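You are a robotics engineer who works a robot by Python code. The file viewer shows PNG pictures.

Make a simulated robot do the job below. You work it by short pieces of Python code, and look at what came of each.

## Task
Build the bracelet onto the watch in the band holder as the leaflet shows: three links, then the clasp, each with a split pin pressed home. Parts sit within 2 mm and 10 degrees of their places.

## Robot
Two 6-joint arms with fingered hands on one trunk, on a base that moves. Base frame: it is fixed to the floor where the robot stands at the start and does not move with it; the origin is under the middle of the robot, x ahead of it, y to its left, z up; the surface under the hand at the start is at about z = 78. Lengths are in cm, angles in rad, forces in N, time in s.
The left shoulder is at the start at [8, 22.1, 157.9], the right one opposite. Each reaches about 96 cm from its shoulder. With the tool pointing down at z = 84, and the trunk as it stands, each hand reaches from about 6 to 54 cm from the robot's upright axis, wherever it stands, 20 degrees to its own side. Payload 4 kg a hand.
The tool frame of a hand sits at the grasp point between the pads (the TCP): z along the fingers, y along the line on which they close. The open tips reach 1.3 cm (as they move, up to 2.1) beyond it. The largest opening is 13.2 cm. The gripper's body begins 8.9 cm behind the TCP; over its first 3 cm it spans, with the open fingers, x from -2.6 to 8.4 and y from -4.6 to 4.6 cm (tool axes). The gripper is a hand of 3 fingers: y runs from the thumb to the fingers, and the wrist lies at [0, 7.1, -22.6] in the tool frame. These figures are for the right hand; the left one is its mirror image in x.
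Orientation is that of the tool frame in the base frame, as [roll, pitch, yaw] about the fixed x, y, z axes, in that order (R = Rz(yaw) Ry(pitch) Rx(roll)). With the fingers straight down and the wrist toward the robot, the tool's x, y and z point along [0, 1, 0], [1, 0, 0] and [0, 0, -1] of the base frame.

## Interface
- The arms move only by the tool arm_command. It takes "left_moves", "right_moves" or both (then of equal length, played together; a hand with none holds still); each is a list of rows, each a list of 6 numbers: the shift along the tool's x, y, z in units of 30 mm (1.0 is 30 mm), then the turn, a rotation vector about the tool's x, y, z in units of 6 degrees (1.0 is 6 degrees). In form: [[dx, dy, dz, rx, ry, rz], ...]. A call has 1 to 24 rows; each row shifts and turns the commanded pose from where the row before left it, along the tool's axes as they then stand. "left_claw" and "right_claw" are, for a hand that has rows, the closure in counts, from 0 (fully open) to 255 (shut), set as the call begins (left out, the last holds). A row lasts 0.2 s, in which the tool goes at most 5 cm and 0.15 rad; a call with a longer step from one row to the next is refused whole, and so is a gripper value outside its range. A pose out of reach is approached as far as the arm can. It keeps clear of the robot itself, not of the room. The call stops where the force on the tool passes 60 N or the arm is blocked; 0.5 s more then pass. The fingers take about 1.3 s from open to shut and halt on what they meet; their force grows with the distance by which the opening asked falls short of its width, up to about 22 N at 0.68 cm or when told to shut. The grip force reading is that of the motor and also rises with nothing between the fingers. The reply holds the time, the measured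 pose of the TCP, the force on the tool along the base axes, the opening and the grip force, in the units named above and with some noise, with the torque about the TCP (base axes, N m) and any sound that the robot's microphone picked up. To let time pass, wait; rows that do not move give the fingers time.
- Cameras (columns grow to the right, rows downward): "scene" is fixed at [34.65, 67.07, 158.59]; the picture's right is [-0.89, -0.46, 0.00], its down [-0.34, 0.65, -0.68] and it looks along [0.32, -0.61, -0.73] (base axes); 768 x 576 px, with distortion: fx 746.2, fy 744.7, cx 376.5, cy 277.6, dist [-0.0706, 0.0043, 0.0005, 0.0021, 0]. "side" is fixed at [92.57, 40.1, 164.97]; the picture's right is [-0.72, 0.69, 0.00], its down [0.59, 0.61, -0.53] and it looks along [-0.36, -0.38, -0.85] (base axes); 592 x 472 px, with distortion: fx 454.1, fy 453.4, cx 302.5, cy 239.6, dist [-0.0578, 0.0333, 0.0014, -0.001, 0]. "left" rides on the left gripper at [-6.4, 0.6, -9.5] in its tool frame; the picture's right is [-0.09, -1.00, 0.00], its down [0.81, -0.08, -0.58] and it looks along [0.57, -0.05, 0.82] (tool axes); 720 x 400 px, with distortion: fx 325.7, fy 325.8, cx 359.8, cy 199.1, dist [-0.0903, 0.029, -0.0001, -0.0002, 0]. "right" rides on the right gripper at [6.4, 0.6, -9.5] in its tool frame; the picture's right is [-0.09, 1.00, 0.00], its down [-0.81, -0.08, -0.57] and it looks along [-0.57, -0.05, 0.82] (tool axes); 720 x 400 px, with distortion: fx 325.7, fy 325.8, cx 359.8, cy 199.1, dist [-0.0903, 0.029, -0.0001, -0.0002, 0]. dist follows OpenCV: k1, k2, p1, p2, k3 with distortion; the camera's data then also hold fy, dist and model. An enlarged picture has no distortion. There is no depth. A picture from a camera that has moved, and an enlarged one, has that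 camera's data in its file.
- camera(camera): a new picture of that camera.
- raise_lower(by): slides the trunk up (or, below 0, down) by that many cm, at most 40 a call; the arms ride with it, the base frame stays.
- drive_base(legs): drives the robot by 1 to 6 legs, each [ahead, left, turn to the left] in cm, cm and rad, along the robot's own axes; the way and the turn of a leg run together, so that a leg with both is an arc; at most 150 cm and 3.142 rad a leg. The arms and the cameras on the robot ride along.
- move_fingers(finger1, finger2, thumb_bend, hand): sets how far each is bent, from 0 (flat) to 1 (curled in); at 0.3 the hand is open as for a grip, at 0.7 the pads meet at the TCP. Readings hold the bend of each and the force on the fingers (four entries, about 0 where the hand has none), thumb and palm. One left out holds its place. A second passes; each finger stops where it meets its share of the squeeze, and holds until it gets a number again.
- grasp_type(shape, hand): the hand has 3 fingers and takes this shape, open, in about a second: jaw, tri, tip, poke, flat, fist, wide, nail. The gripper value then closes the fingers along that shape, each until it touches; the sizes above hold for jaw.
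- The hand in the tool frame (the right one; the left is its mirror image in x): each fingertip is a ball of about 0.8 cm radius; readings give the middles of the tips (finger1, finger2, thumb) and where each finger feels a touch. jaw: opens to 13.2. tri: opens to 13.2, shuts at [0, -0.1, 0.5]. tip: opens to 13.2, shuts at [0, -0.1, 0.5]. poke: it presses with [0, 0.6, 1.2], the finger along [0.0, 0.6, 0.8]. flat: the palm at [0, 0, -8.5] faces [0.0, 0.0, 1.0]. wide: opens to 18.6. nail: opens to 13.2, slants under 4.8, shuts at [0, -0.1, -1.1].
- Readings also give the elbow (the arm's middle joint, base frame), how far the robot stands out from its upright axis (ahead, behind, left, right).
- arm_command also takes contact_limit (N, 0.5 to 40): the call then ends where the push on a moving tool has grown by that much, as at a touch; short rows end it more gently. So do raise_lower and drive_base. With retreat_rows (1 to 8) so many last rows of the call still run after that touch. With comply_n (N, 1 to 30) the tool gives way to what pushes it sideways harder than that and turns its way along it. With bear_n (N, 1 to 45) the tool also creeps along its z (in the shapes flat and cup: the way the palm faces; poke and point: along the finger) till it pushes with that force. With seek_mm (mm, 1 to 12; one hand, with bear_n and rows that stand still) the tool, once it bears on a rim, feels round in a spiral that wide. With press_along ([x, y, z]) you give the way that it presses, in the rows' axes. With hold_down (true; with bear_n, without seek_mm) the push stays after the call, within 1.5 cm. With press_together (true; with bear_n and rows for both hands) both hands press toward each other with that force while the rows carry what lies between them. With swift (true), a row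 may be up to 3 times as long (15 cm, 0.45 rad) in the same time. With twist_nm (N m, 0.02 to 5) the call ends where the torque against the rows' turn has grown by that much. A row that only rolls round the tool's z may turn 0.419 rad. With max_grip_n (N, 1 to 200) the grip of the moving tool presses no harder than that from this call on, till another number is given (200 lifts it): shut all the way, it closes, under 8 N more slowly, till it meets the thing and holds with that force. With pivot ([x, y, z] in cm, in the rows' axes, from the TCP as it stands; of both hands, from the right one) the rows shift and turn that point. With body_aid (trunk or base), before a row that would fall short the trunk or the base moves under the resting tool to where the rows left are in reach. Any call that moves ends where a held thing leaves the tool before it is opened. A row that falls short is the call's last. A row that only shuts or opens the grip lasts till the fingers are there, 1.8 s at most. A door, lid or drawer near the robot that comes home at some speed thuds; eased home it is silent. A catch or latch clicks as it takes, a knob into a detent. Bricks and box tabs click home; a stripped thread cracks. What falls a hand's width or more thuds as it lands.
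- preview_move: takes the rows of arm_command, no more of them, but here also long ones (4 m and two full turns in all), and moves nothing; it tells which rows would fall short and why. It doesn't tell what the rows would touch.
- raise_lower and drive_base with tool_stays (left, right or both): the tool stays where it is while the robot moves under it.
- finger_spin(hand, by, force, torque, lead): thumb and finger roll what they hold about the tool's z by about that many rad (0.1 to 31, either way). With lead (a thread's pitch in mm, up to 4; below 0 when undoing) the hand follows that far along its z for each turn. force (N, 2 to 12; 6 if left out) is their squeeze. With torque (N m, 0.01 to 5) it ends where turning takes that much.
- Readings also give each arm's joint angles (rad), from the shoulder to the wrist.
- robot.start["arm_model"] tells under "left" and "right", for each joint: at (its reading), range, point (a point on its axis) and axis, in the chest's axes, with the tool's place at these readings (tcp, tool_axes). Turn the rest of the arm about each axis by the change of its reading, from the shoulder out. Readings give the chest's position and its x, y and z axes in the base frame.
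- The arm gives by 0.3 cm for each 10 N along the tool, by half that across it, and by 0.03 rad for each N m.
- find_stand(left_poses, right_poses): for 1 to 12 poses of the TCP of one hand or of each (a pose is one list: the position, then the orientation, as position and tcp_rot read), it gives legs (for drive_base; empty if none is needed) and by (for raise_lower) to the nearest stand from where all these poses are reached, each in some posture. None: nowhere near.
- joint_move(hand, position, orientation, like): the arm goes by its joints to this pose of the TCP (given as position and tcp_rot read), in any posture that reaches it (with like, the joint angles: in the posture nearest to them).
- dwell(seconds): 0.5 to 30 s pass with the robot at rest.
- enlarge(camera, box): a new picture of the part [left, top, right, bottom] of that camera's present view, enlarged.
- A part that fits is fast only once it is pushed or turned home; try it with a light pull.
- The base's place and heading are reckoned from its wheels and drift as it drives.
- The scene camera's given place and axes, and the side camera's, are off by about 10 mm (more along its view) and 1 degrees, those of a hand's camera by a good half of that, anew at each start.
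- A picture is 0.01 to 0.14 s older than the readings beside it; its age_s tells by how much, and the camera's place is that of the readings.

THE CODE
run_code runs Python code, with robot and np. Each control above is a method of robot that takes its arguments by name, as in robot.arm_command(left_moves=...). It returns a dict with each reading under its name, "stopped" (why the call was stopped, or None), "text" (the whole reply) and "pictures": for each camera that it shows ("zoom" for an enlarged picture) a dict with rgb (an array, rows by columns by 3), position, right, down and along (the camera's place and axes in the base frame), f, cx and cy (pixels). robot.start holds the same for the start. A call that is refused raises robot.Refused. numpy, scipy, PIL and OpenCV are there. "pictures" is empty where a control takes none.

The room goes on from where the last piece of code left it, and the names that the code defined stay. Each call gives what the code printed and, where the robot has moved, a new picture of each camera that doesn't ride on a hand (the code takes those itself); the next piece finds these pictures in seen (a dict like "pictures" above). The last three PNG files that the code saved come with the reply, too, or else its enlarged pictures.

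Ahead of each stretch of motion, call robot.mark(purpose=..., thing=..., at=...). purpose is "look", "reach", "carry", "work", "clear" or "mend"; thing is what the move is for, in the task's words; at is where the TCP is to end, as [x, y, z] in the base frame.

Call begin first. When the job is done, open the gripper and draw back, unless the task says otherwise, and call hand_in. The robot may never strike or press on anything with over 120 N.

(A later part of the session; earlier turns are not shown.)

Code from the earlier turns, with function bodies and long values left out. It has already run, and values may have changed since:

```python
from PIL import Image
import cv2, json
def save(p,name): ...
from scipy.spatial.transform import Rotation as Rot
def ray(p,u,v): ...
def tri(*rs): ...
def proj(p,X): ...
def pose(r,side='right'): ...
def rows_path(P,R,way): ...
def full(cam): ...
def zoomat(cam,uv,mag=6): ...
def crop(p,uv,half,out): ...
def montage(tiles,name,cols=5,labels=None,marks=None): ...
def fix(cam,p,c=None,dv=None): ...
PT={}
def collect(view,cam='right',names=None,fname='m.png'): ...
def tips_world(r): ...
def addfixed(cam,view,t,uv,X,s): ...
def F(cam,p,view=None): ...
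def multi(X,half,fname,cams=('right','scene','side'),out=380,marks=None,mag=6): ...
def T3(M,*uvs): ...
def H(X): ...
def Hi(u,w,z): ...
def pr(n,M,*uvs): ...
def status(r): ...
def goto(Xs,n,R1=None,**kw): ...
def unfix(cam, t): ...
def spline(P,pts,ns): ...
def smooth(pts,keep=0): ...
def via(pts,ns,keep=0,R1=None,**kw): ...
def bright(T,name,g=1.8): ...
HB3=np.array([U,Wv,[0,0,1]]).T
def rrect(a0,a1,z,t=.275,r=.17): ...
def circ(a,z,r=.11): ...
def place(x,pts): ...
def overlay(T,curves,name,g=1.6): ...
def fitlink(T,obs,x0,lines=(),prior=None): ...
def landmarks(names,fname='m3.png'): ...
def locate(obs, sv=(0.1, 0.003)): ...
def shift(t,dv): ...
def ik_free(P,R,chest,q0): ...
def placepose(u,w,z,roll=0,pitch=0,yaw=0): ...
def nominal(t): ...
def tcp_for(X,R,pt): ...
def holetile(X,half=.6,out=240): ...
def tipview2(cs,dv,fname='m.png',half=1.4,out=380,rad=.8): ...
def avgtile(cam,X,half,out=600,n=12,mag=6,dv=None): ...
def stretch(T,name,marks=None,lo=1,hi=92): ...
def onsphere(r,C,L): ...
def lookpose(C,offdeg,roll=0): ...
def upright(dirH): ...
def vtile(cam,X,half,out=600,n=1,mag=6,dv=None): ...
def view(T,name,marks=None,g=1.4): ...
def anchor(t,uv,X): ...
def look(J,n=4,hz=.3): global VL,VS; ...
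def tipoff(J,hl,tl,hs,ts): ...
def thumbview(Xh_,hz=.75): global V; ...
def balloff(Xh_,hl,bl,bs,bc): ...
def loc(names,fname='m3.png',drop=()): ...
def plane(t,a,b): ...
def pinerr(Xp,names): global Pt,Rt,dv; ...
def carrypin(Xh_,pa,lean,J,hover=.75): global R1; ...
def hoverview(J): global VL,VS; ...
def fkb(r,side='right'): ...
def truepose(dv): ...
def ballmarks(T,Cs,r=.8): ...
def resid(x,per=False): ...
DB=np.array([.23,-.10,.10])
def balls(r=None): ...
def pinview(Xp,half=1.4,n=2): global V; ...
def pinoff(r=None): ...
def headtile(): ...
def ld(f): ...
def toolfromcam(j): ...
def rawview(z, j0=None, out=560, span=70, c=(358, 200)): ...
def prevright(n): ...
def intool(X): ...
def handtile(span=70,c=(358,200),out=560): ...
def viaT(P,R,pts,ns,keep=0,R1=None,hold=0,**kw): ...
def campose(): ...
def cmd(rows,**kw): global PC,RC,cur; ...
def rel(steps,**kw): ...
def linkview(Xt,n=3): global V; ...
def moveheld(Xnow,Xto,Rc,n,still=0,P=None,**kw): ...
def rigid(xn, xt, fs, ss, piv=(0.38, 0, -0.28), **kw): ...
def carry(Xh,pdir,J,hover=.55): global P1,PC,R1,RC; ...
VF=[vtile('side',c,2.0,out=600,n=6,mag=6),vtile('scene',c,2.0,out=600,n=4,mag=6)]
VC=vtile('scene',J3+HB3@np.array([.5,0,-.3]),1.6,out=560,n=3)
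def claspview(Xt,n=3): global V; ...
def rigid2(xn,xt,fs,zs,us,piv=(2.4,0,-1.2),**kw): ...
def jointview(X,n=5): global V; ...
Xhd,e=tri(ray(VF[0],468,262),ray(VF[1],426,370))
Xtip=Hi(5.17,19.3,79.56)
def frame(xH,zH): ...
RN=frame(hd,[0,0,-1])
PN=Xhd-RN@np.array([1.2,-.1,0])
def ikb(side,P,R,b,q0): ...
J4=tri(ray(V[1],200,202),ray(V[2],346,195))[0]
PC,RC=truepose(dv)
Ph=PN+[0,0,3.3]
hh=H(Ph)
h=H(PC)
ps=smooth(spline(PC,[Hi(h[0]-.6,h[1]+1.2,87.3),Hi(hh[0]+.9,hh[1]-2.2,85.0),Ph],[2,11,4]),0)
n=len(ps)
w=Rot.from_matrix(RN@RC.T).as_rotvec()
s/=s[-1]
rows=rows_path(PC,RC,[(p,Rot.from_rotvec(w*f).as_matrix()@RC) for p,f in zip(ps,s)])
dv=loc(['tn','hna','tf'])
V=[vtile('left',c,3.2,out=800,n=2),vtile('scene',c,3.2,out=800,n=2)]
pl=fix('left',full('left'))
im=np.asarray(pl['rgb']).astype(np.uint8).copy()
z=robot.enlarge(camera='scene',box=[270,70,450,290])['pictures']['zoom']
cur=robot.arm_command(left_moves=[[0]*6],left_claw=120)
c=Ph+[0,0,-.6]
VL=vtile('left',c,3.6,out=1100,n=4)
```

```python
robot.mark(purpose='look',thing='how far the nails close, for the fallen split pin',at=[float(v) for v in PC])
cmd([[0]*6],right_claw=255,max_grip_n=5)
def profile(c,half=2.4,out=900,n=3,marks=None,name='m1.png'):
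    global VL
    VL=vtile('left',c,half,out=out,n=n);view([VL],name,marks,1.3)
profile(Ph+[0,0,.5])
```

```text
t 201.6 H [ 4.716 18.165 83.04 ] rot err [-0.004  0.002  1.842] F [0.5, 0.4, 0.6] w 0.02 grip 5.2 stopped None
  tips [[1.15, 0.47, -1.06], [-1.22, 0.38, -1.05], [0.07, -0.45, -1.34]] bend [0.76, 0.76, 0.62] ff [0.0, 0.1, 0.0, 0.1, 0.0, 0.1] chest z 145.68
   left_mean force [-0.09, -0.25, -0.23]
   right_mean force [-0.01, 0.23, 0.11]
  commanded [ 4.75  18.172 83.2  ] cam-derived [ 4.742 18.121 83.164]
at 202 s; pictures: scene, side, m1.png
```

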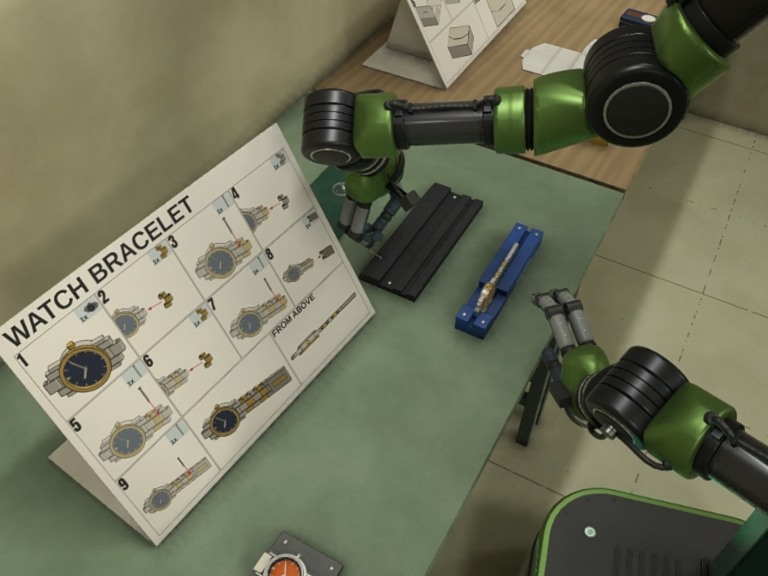

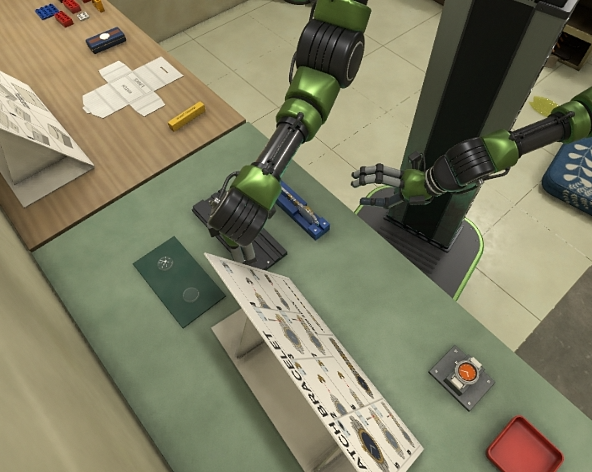

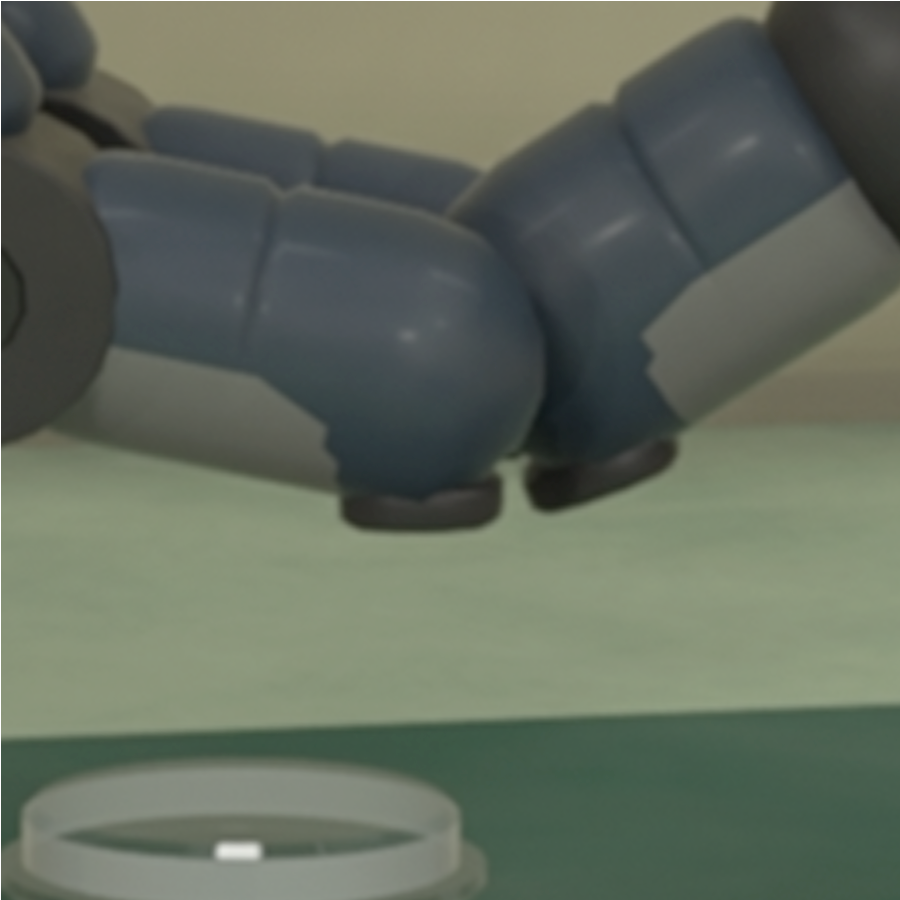

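```python
h1,e=tri(ray(VF[0],502,187),ray(VF[1],527,370));print('hole1',H(h1),e)
PT['o1']=Hi(H(h1)[0],H(h1)[1],79.53);PT['o3']=Hi(14.992,16.481,79.53);PT['o2']=(PT['o1']+PT['o3'])/2;PT['o4']=Hi(19.98,16.48,79.53)
def holeloc(names=('o1','o2','o3','o4')):
    fp=fix('right',full('right'));T=[];Mk=[];obs=[]
    for k in names:
        uv=proj(fp,PT[k])
        if not(12<uv[0]<708 and 12<uv[1]<388): continue
        z=zoomat('right',uv);zf=fix('right',z);dist=(PT[k]-zf['position'])@zf['along']
        t=crop(z,proj(zf,PT[k]),0.55*z['f']/dist,160);g=cv2.GaussianBlur(np.asarray(t['rgb']).astype(float).mean(2),(0,0),1.5)
        med=np.median(g);m=g<(med+g.min())/2;n,lab=cv2.connectedComponents(m.astype(np.uint8));i=np.unravel_index(g.argmin(),g.shape);ys,xs=np.nonzero(lab==lab[i])
        c=np.array([xs.mean(),ys.mean()]);T.append(t);Mk.append(c)
        if 250<len(xs)<2500: obs.append((t,c,PT[k]))
        print(k,c.round(1),len(xs))
    montage(T,'m3.png',5,None,Mk);return obs
obs=holeloc();dv=locate(obs);Pt,Rt=truepose(dv);print('true',H(Pt),'turn vs plan',np.degrees(Rot.from_matrix(RN.T@Rt).as_rotvec()))
VR=vtile('right',(Xhd+Xtip)/2,1.8,out=720,dv=dv,mag=5);view([VR],'m1.png',[Xhd,Xtip,PT['o1']],1.4)
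```

```text
hole1 [ 5.019 16.489 79.55 ] [np.float64(0.0015796020685541257), np.float64(0.0015796020685475832)]
o1 [82.2 18.1] 891
o2 [66.4 26.7] 830
o3 [54.2 33.5] 773
o4 [44.6 38.8] 678
dv (u,w,z) [ 0.197  0.355 -0.095] rot [ 0.004  0.    -0.002] res [-0.5  0.8  0.3  0.   0.3 -0.3 -0.1 -0.1]
true [ 4.944 18.51  83.091] turn vs plan [-0.121  0.021 -0.032]
at 202 s; pictures: m3.png, m1.png
```

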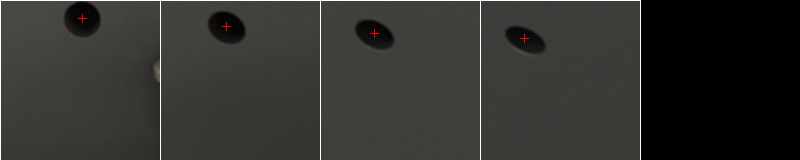

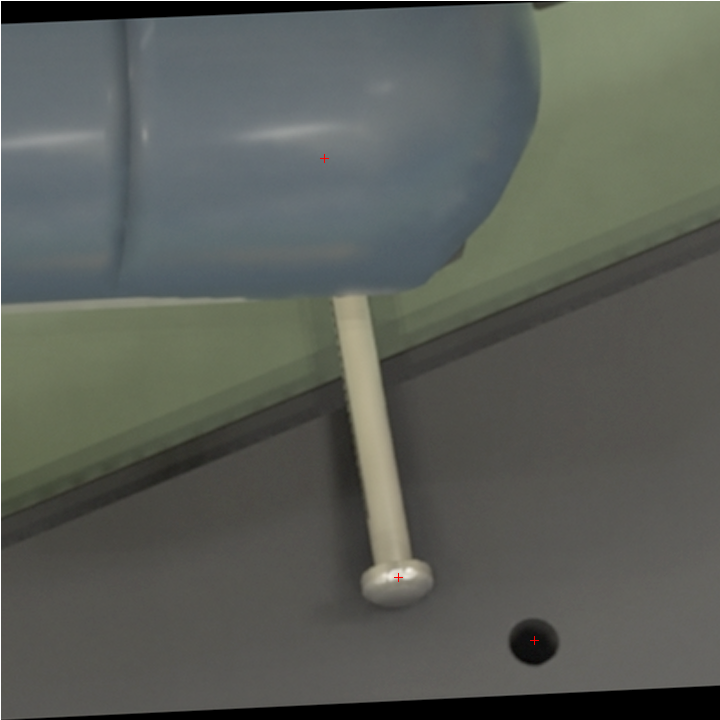

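```python
Xhd=tri(ray(VR,397,583),ray(VF[0],468,262),ray(VF[1],426,370))[0];print(H(Xhd),intool(Xhd),intool(Xtip))
Pt,Rt=truepose(dv);Pg=Xhd-Rt@(np.array([.95,-.08,0])+DB);Pg[2]=79.97;d=HB3.T@(Pg-Pt);print(d)
robot.mark(purpose='mend',thing='fallen split pin on the tray, for the clasp',at=[float(v) for v in Pg-[0,0,.45]])
PC,RC=Pt,Rt
rel([d*[.4,.4,.1],d*[.4,.4,.25],d*[.2,.2,.3],d*[0,0,.2],d*[0,0,.15]],right_claw=230,contact_limit=5)
obs=holeloc();dv=locate(obs);Pt,Rt=truepose(dv);print('true',H(Pt),'head',intool(Xhd),'tip',intool(Xtip))
def pickview():
    global VR,VC
    c=(Xhd+Xtip)/2
    profile(c+[0,0,.6],2.2,700,3,None,'m2.png')
    VR=vtile('right',c,2.2,out=700,dv=dv,mag=4);VC=vtile('scene',c+[0,0,.4],2.4,out=700,n=3);view([VR,VC],'m1.png',[Xhd,Xtip],1.4)
pickview()
```

```text
[ 4.516 16.982 79.722] [1.355 0.094 3.269] [-1.053  0.087  3.43 ]
[-0.283 -0.343 -3.121]
t 203.4 H [ 4.626 17.94  80.01 ] rot err [-0.004  0.002  1.842] F [0.1, 0.1, -0.2] w 1.23 grip 0.0 stopped None
  tips [[1.13, 1.38, -1.1], [-1.27, 1.53, -0.95], [0.04, -1.67, -1.25]] bend [0.71, 0.71, 0.52] ff [0.0, 0.0, 0.0, 0.0, 0.0, 0.0] chest z 145.68
  commanded [ 4.66  18.167 79.97 ] cam-derived [ 4.561 17.913 79.914]
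o1 [77.6 25.8] 650
o2 [63. 34.] 728
o3 [53.2 38.7] 655
o4 [46.1 42.1] 584
dv (u,w,z) [ 0.144  0.346 -0.031] rot [ 0.003 -0.    -0.002] res [-0.5  0.9  0.5 -0.4  0.3 -0.3 -0.3  0.1]
true [ 4.715 18.284 79.901] head [ 1.077 -0.059  0.08 ] tip [-1.331 -0.065  0.24 ]
at 203 s; pictures: scene, side, m3.png, m2.png, m1.png
```

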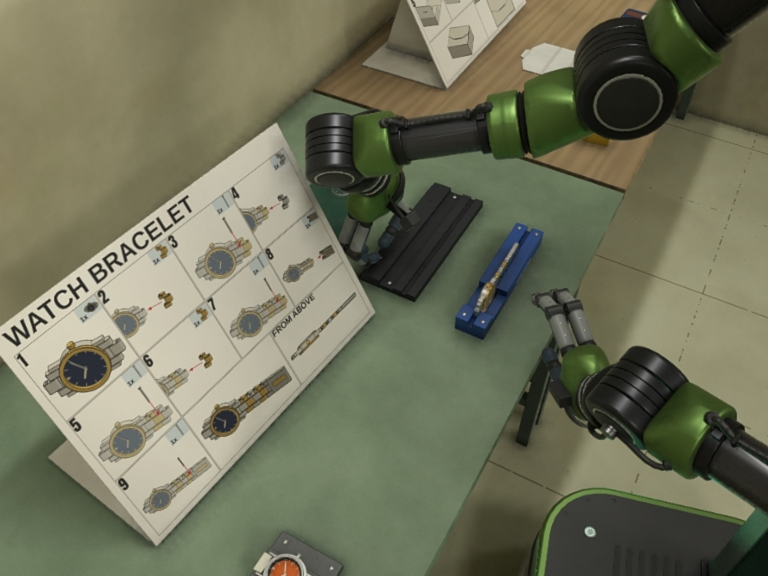

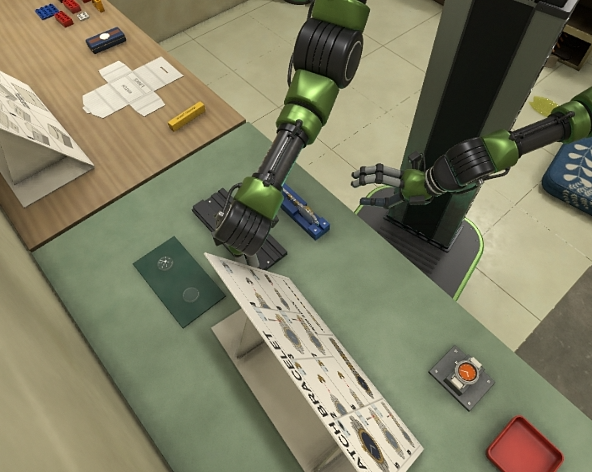

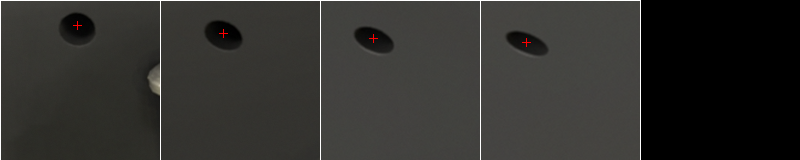

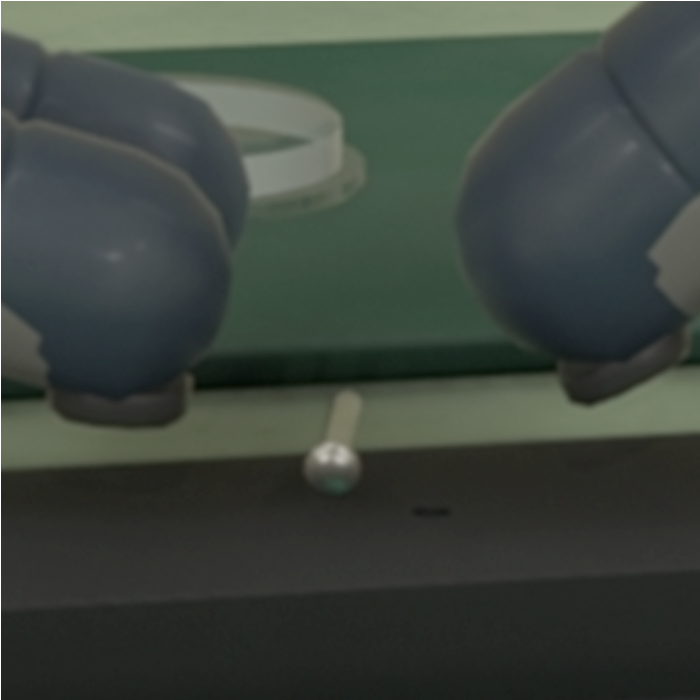

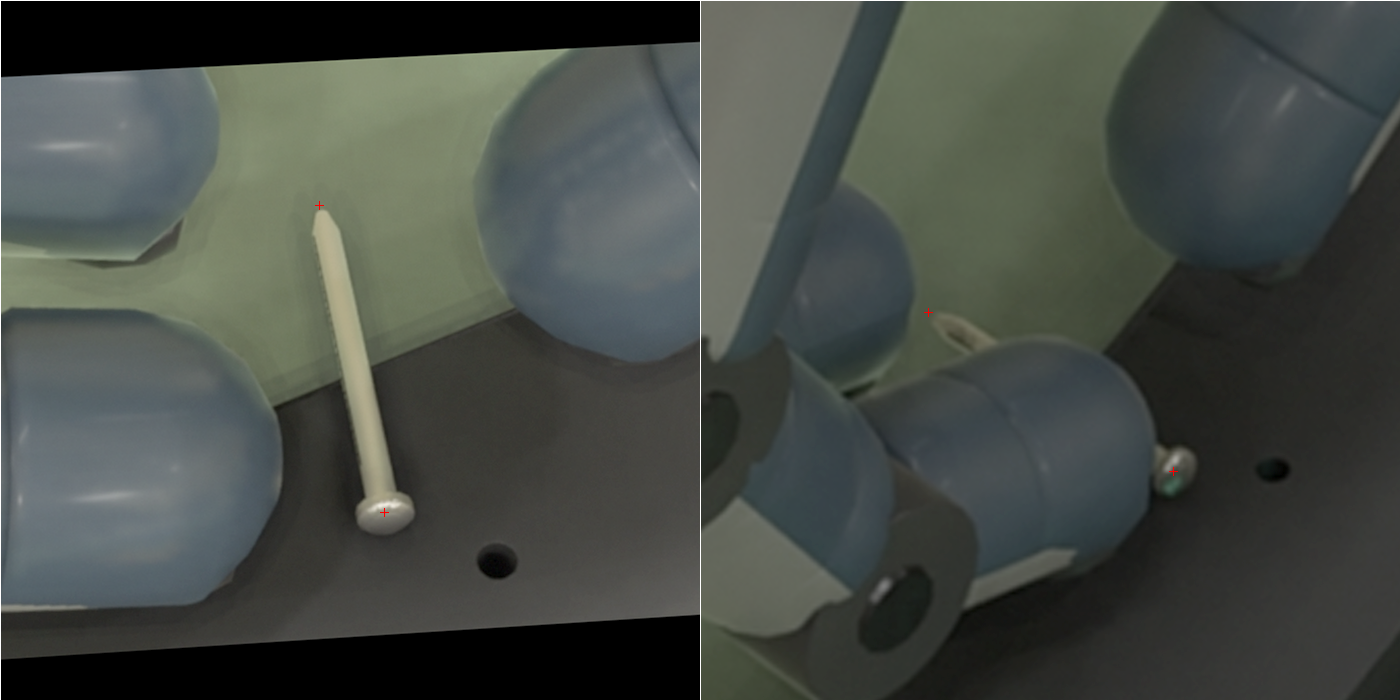

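```python
dH=HB3.T@(RC@np.array([.13,0,0]))
rel([dH*.7+[0,0,-.1],dH*.3+[0,0,-.18]])
cmd([[0]*6]*5,bear_n=4)
obs=holeloc();dv=locate(obs);Pt,Rt=truepose(dv);print('true',H(Pt),'head',intool(Xhd),'tip',intool(Xtip))
pickview()
```

```text
t 204.2 H [ 4.486 17.704 79.64 ] rot err [-0.004  0.002  1.842] F [-1.1, 0.8, -0.1] w 1.23 grip 0.0 stopped None
  tips [[1.13, 1.38, -1.1], [-1.27, 1.53, -0.95], [0.04, -1.67, -1.25]] bend [0.71, 0.71, 0.52] ff [0.0, 0.0, 0.0, 0.0, 0.1, 0.0] chest z 145.68
  commanded [ 4.625 18.042 79.69 ] cam-derived [ 4.329 17.723 79.674]
t 205.5 H [ 4.458 17.893 79.39 ] rot err [-0.003  0.002  1.842] F [-0.7, -0.5, 3.0] w 1.28 grip 0.1 stopped None
  tips [[1.13, 1.38, -1.1], [-1.27, 1.53, -0.95], [-0.04, -1.48, -1.22]] bend [0.71, 0.71, 0.52] ff [0.0, 0.1, 0.1, 0.1, 2.5, 0.1] chest z 145.72
   left_mean force [0.05, -0.04, -0.08]
   right_mean force [-0.56, -0.43, 2.43]
   right_touch [None, None, [-0.01, -1.3, -0.21]]
  commanded [ 4.625 18.042 79.69 ] cam-derived [ 4.275 17.87  79.38 ]
o1 [100.1  14.4] 592
o2 [83.1 23.6] 705
o3 [71.6 29.3] 643
o4 [63.5 32.7] 568
dv (u,w,z) [ 0.318  0.368 -0.02 ] rot [ 0.003 -0.001 -0.002] res [-0.7  1.1  0.4 -0.3  0.3 -0.5 -0.2  0.1]
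true [ 4.61  18.263 79.38 ] head [ 1.029 -0.154 -0.442] tip [-1.379 -0.159 -0.28 ]
at 206 s; pictures: scene, side, m3.png, m2.png, m1.png
```

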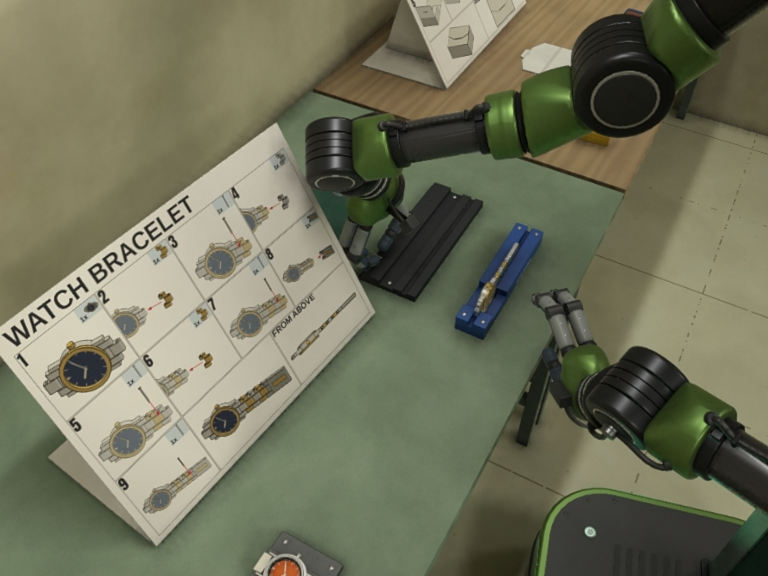

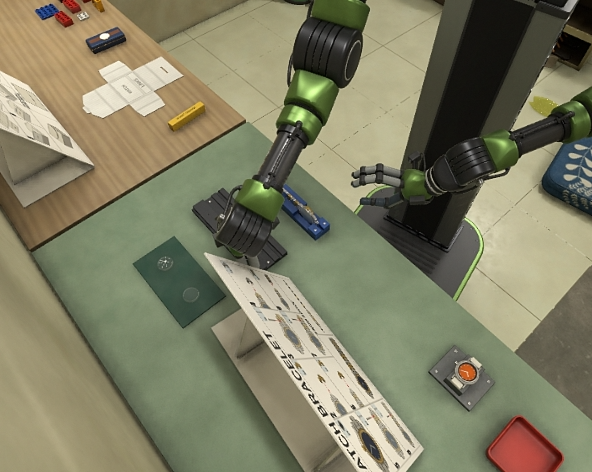

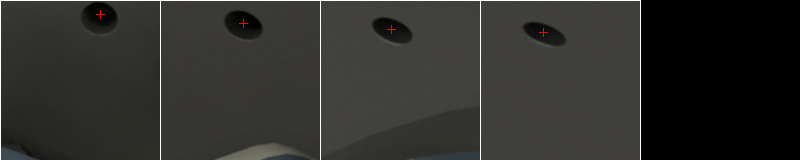

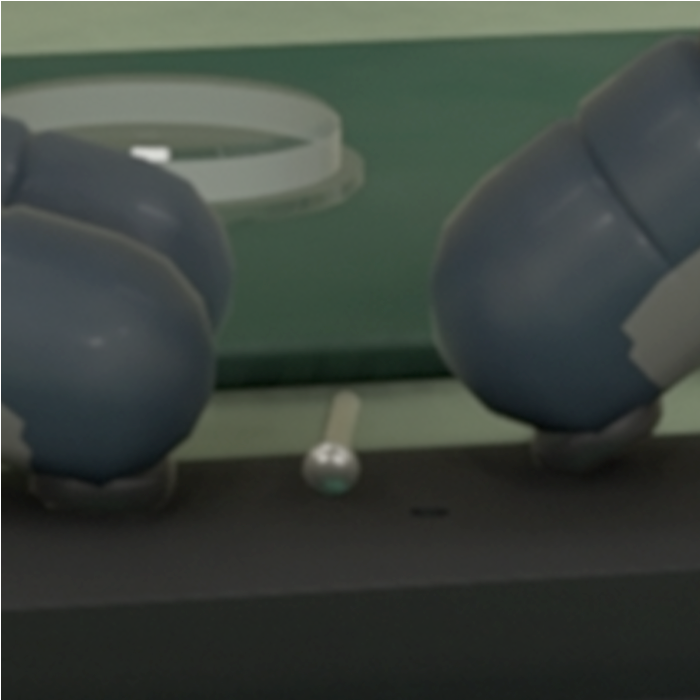

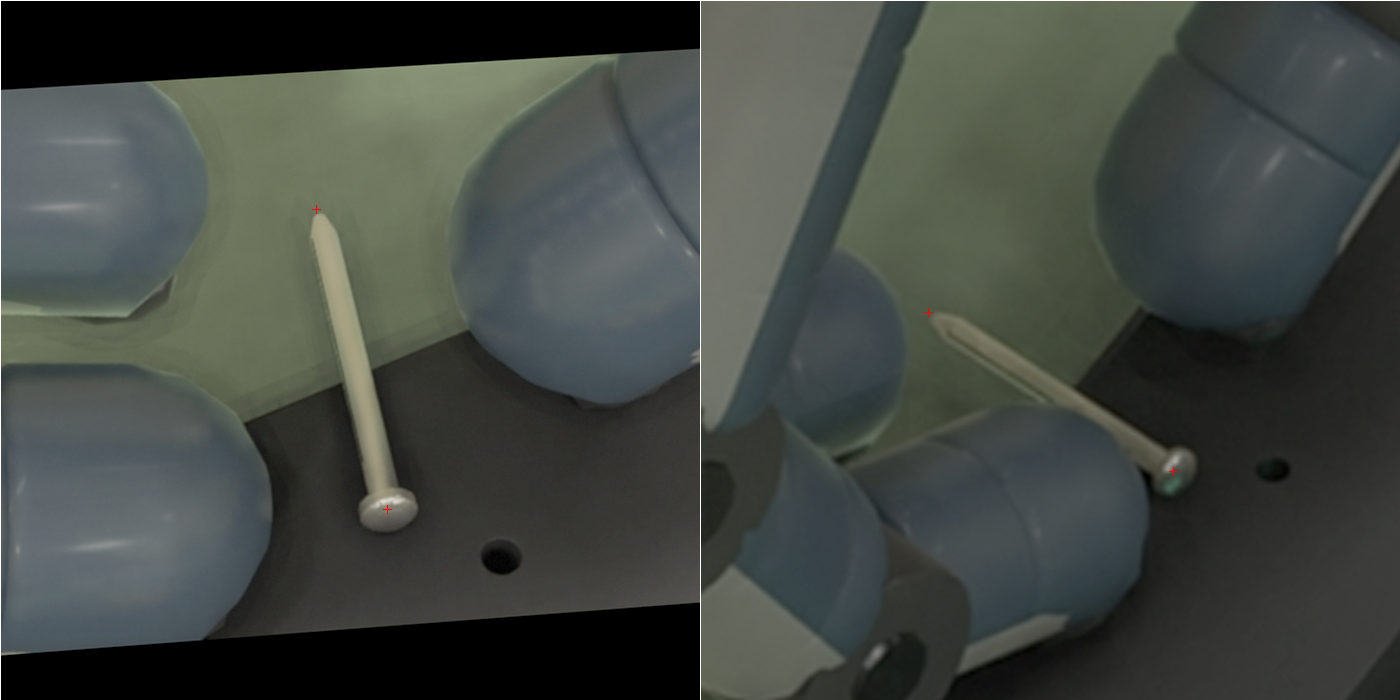

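```python
cmd([[0]*6]*2,bear_n=4.5)
cmd([[0]*6]*4,bear_n=4,right_claw=255,max_grip_n=7)
pickview()
```

```text
t 206.2 H [ 4.289 17.846 79.55 ] rot err [-0.    -0.001  1.841] F [0.4, -1.9, 5.2] w 1.21 grip 0.2 stopped None
  tips [[1.13, 1.38, -1.1], [-1.27, 1.53, -0.95], [-0.04, -1.48, -1.22]] bend [0.71, 0.71, 0.53] ff [0.0, 0.0, 0.0, 0.0, 5.4, 0.1] chest z 145.74
   left_mean force [0.12, -0.37, -0.09]
   right_mean force [0.87, -0.99, 3.91]
   right_touch [None, None, [0.09, -1.36, -0.09]]
  commanded [ 4.625 18.042 79.69 ] cam-derived [ 4.257 17.889 79.45 ]
t 207.5 H [ 4.378 17.879 79.28 ] rot err [-0.004  0.002  1.841] F [0.4, -0.1, 2.1] w 0.0 grip 6.9 stopped None
  tips [[1.18, 0.43, -1.21], [-1.14, 0.31, -1.11], [0.0, -0.41, -1.44]] bend [0.76, 0.77, 0.61] ff [1.9, 0.0, 0.0, 0.0, 0.1, 0.1] chest z 145.73
   left_mean force [-0.43, -0.12, 0.14]
   right_mean force [-0.18, -0.86, 2.35]
   right_touch [[0.76, -0.12, -0.73], None, None]
  commanded [ 4.625 18.042 79.69 ] cam-derived [ 4.286 17.874 79.184]
at 208 s; pictures: scene, side, m2.png, m1.png
```

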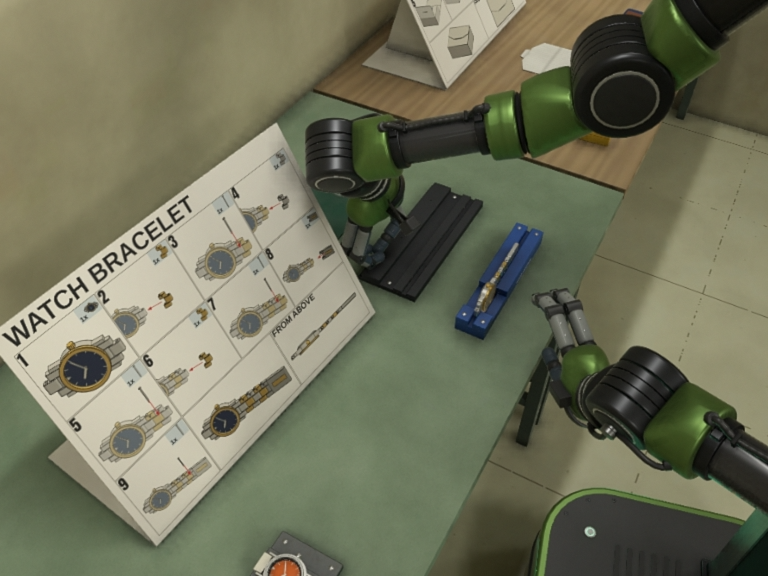

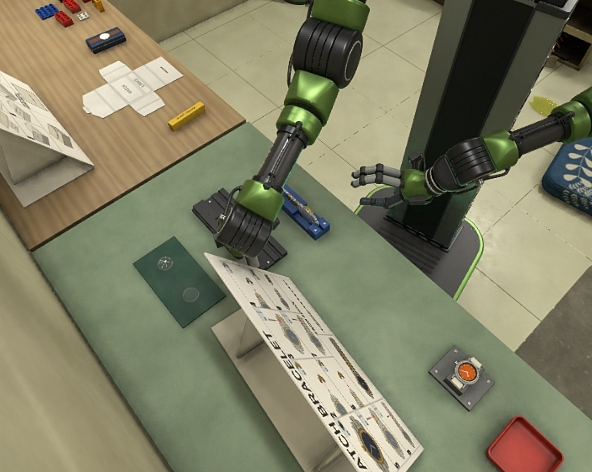

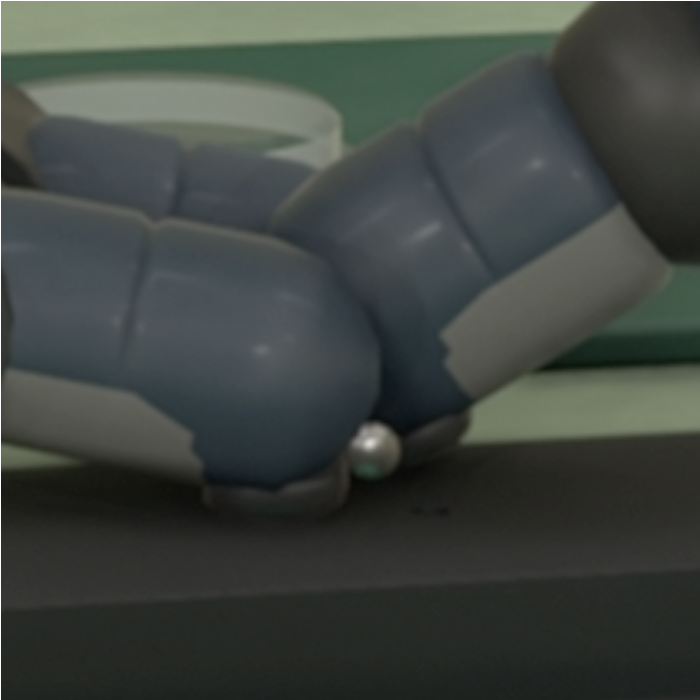

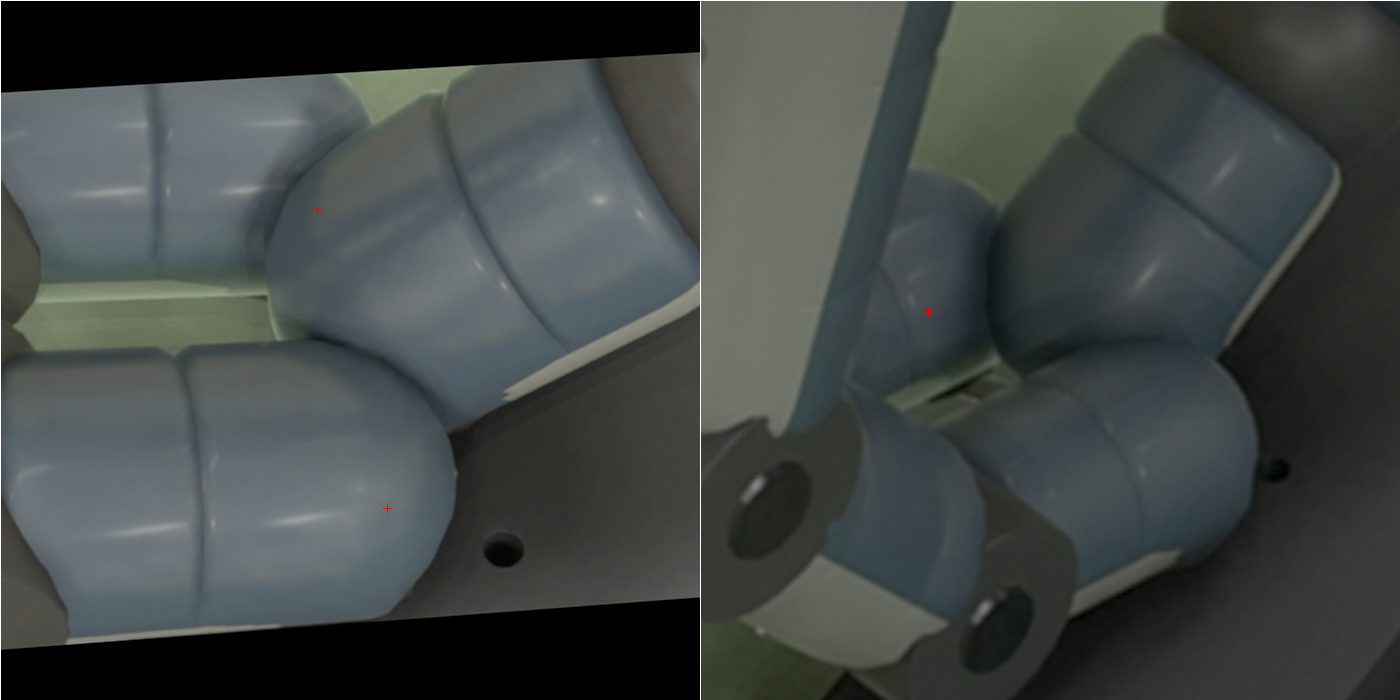

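```python
status(cur)
print(cur['text'])
print('PC',H(PC), 'campose',H(campose()[0]))
print('dv',dv, 'true',H(truepose(dv)[0]))
print(H(Xhd),H(Xtip))
pickview()
from PIL import Image
Image.fromarray(np.asarray(full('right')['rgb']).astype(np.uint8)).save('m3.png')
```

```text
t 207.5 H [ 4.378 17.879 79.28 ] rot err [-0.004  0.002  1.841] F [0.4, -0.1, 2.1] w 0.0 grip 6.9 stopped None
  tips [[1.18, 0.43, -1.21], [-1.14, 0.31, -1.11], [0.0, -0.41, -1.44]] bend [0.76, 0.77, 0.61] ff [1.9, 0.0, 0.0, 0.0, 0.1, 0.1] chest z 145.73
   left_mean force [-0.43, -0.12, 0.14]
   right_mean force [-0.18, -0.86, 2.35]
   right_touch [[0.76, -0.12, -0.73], None, None]
clock: 207.5
left_position: [41.42, 5.08, 86.47]
left_tcp_rot: [1.862, 0.082, 0.703]
left_ft_force: [0.4, 0.4, -0.1]
left_mean force: [-0.43, -0.12, 0.14]
left_wrist_torque: [0.03, -0.01, 0.03]
left_width: 6.95
left_grip_force: 0.1
left_shape: jaw
left_bend: [0.49, 0.49, 0.49]
left_finger forces: [0.0, 0.0, 0.1, 0.1, 0.1, 0.1]
left_fingertips: [[-1.17, 4.29, 0.37], [1.26, 4.26, 0.52], [-0.03, -4.42, 0.5]]
left_joint angles: [-0.641, -0.447, 0.0, 1.819, 0.384, -0.894, -0.579]
left_elbow: [-0.11, 34.85, 110.39]
right_position: [69.71, -2.56, 79.28]
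right_tcp_rot: [3.141, -0.004, 2.828]
right_ft_force: [0.4, -0.1, 2.1]
right_mean force: [-0.18, -0.86, 2.35]
right_wrist_torque: [0.01, 0.0, -0.02]
right_width: 0.0
right_grip_force: 6.9
right_shape: nail
right_bend: [0.76, 0.77, 0.61]
right_finger forces: [1.9, 0.0, 0.0, 0.0, 0.1, 0.1]
right_fingertips: [[1.18, 0.43, -1.21], [-1.14, 0.31, -1.11], [0.0, -0.41, -1.44]]
right_touch: [[0.76, -0.12, -0.73], -, -]
right_joint angles: [-0.136, 0.56, 0.0, 0.702, -0.539, -1.71, -0.869]
right_elbow: [42.09, -6.37, 115.84]
right joints allow a turn about the tool's z of: [0.698, -1.92]
trunk travel left (down, up): [-71.0, 13.0]
robot x, y, heading: [7.94, 5.58, 0.207]
stands out: [68.1, 29.0, 37.1, 30.1]
chest position: [8.28, 5.96, 145.73]
chest axes: [[0.9793, 0.2024, -0.0018], [-0.2024, 0.9793, -0.0001], [0.0017, 0.0005, 1.0]]
PC [ 4.625 18.042 79.69 ] campose [ 4.286 17.874 79.184]
dv [ 0.354 -0.334 -0.02  -0.001 -0.003 -0.002] true [ 4.621 18.267 79.184]
[ 4.516 16.982 79.722] [ 5.17 19.3  79.56]
at 208 s; pictures: m2.png, m1.png, m3.png
```

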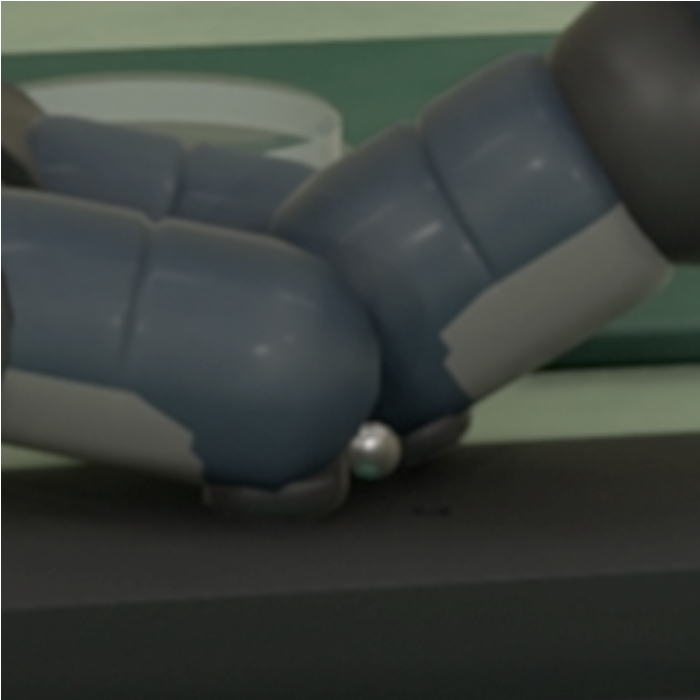

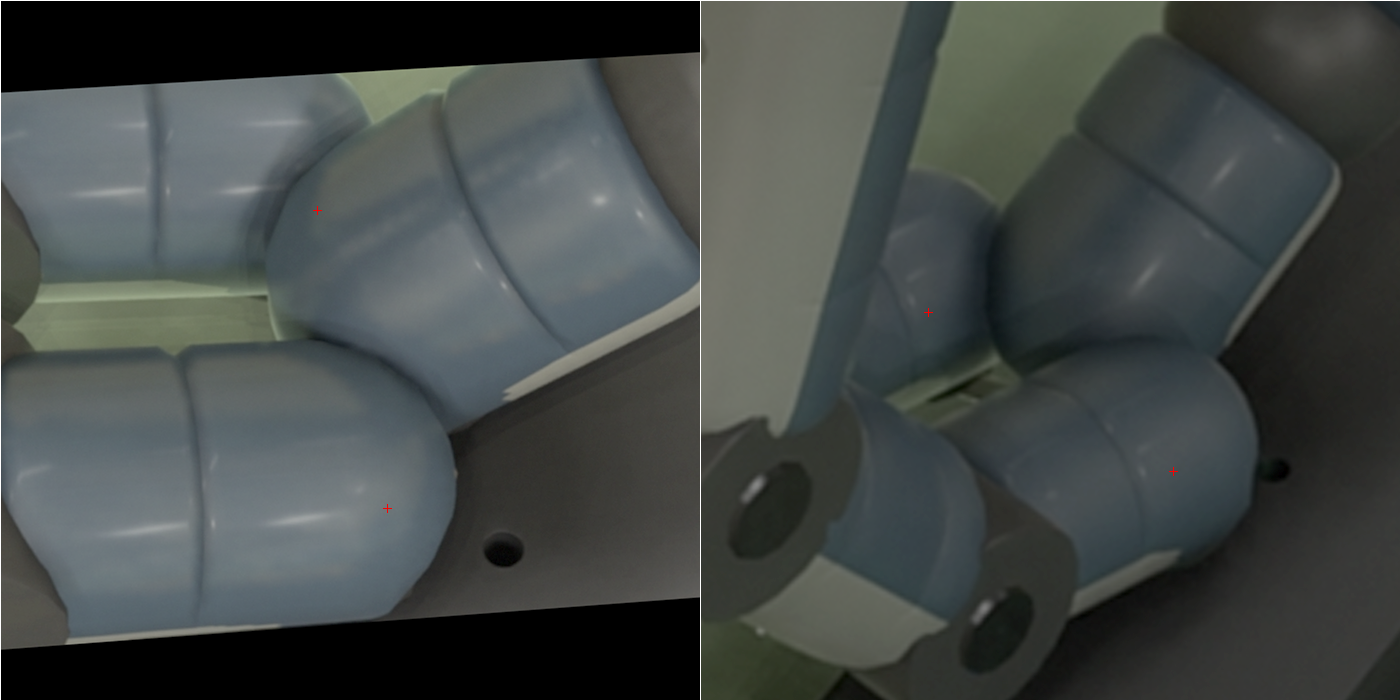

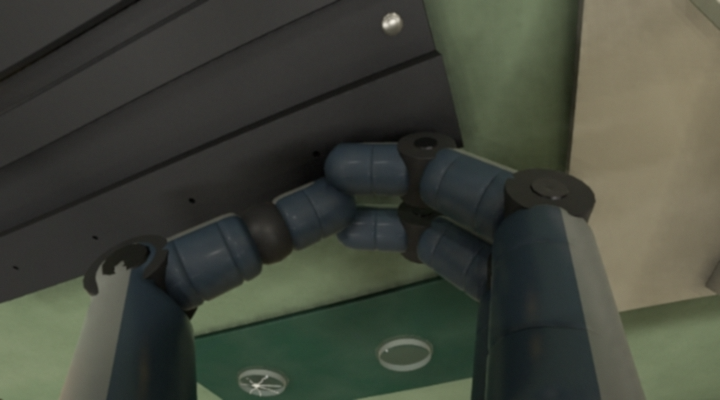

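```python
z=robot.enlarge(camera='right',box=[330,0,460,72])['pictures']['zoom']
Image.fromarray(np.asarray(z['rgb']).astype(np.uint8)).save('m3.png')
PC,RC=truepose(dv)[0].copy(),RN.copy()
print(Rot.from_matrix(RN.T@pose(cur)[1]).as_rotvec())
robot.mark(purpose='mend',thing='fallen split pin, lifted from the tray for the clasp',at=[float(v) for v in PC+[0,0,1]])
rel([(0,0,.15),(0,0,.2),(0,0,.25)])
pickview()
```

```text
[-0.001  0.004 -0.003]
t 208.6 H [ 4.449 17.853 79.78 ] rot err [-0.004  0.002  1.841] F [0.6, 1.2, -0.9] w 0.0 grip 7.0 stopped None
  tips [[1.14, 0.34, -1.24], [-1.14, 0.31, -1.11], [0.0, -0.41, -1.44]] bend [0.77, 0.77, 0.61] ff [0.0, 0.1, 0.0, 0.1, 0.0, 0.0] chest z 145.73
  commanded [ 4.621 18.267 79.784] cam-derived [ 4.407 17.849 79.694]
at 209 s; pictures: scene, side, m3.png, m2.png, m1.png
```

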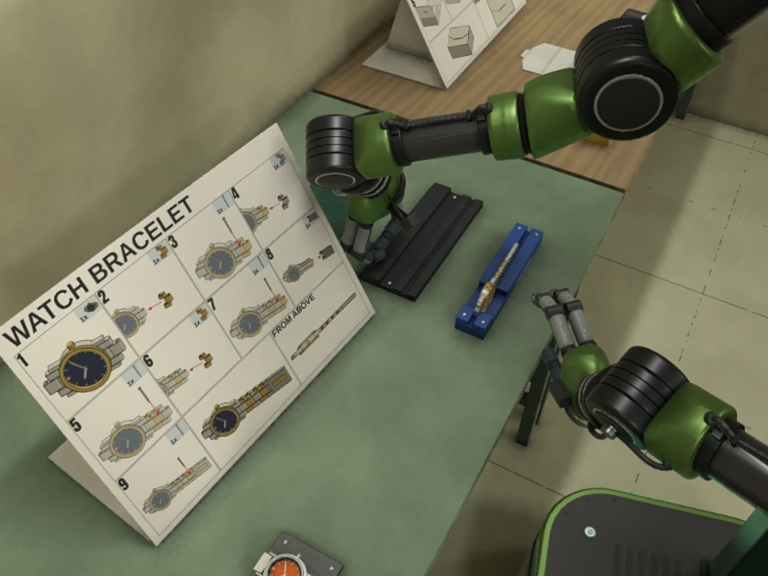

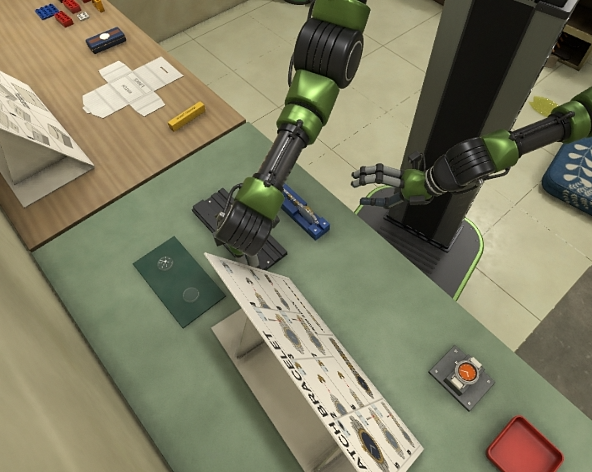

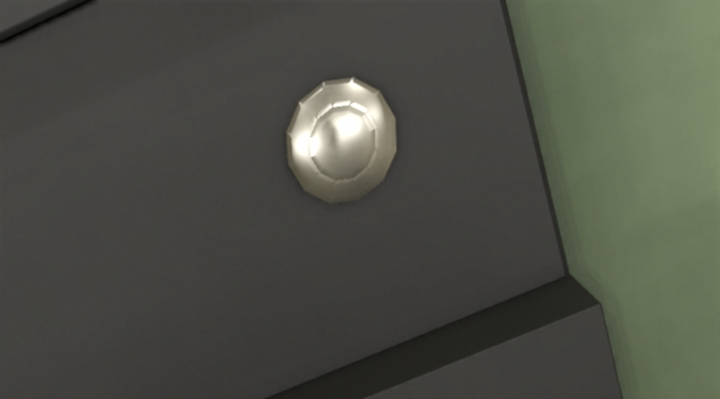

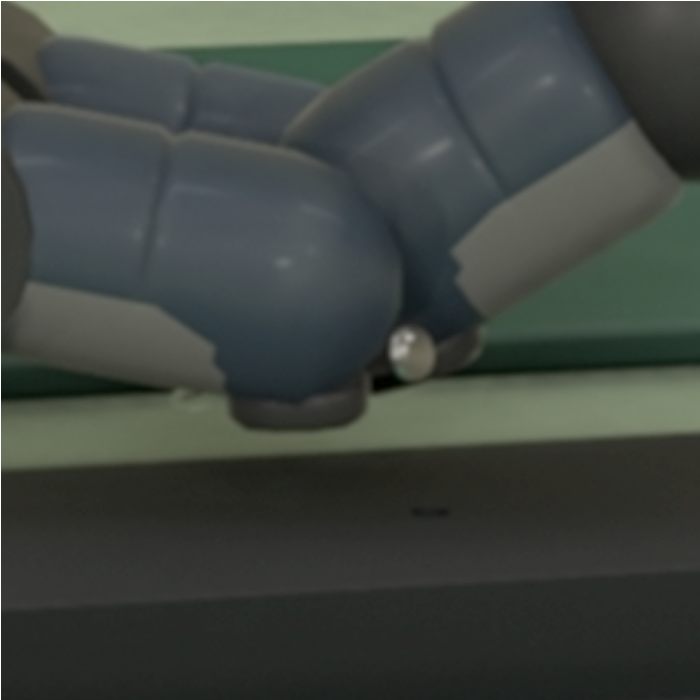

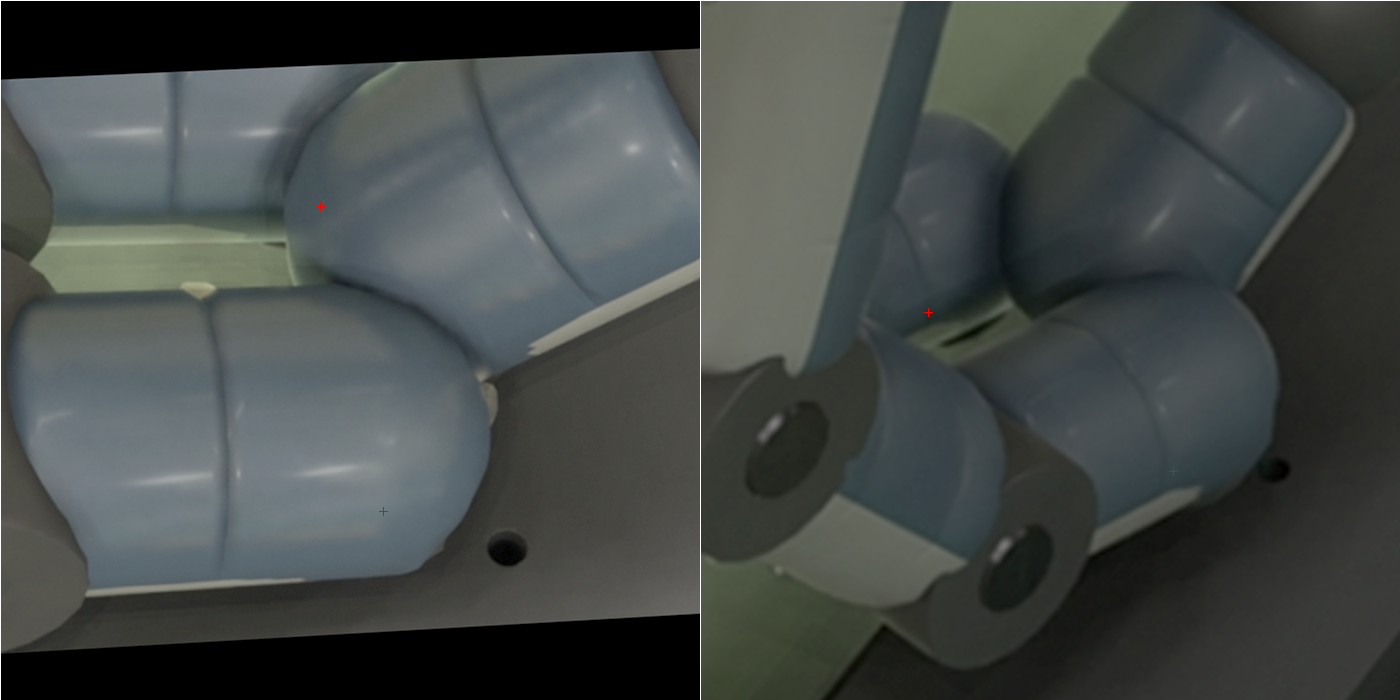

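```python
c=(Xhd+Xtip)/2+[0,0,.6]
VL=vtile('left',c+[0,0,.1],1.6,out=1100,n=6);view([VL],'m2.png',None,1.6)
VR=vtile('right',c,1.8,out=1000,dv=dv,mag=6,n=3);view([VR],'m1.png',None,1.2)
VC=vtile('scene',c,2.4,out=700,n=5);VS=vtile('side',c,2.4,out=700,n=3);view([VC,VS],'m3.png',None,1.7)
```

```text
at 209 s; pictures: m2.png, m1.png, m3.png
```

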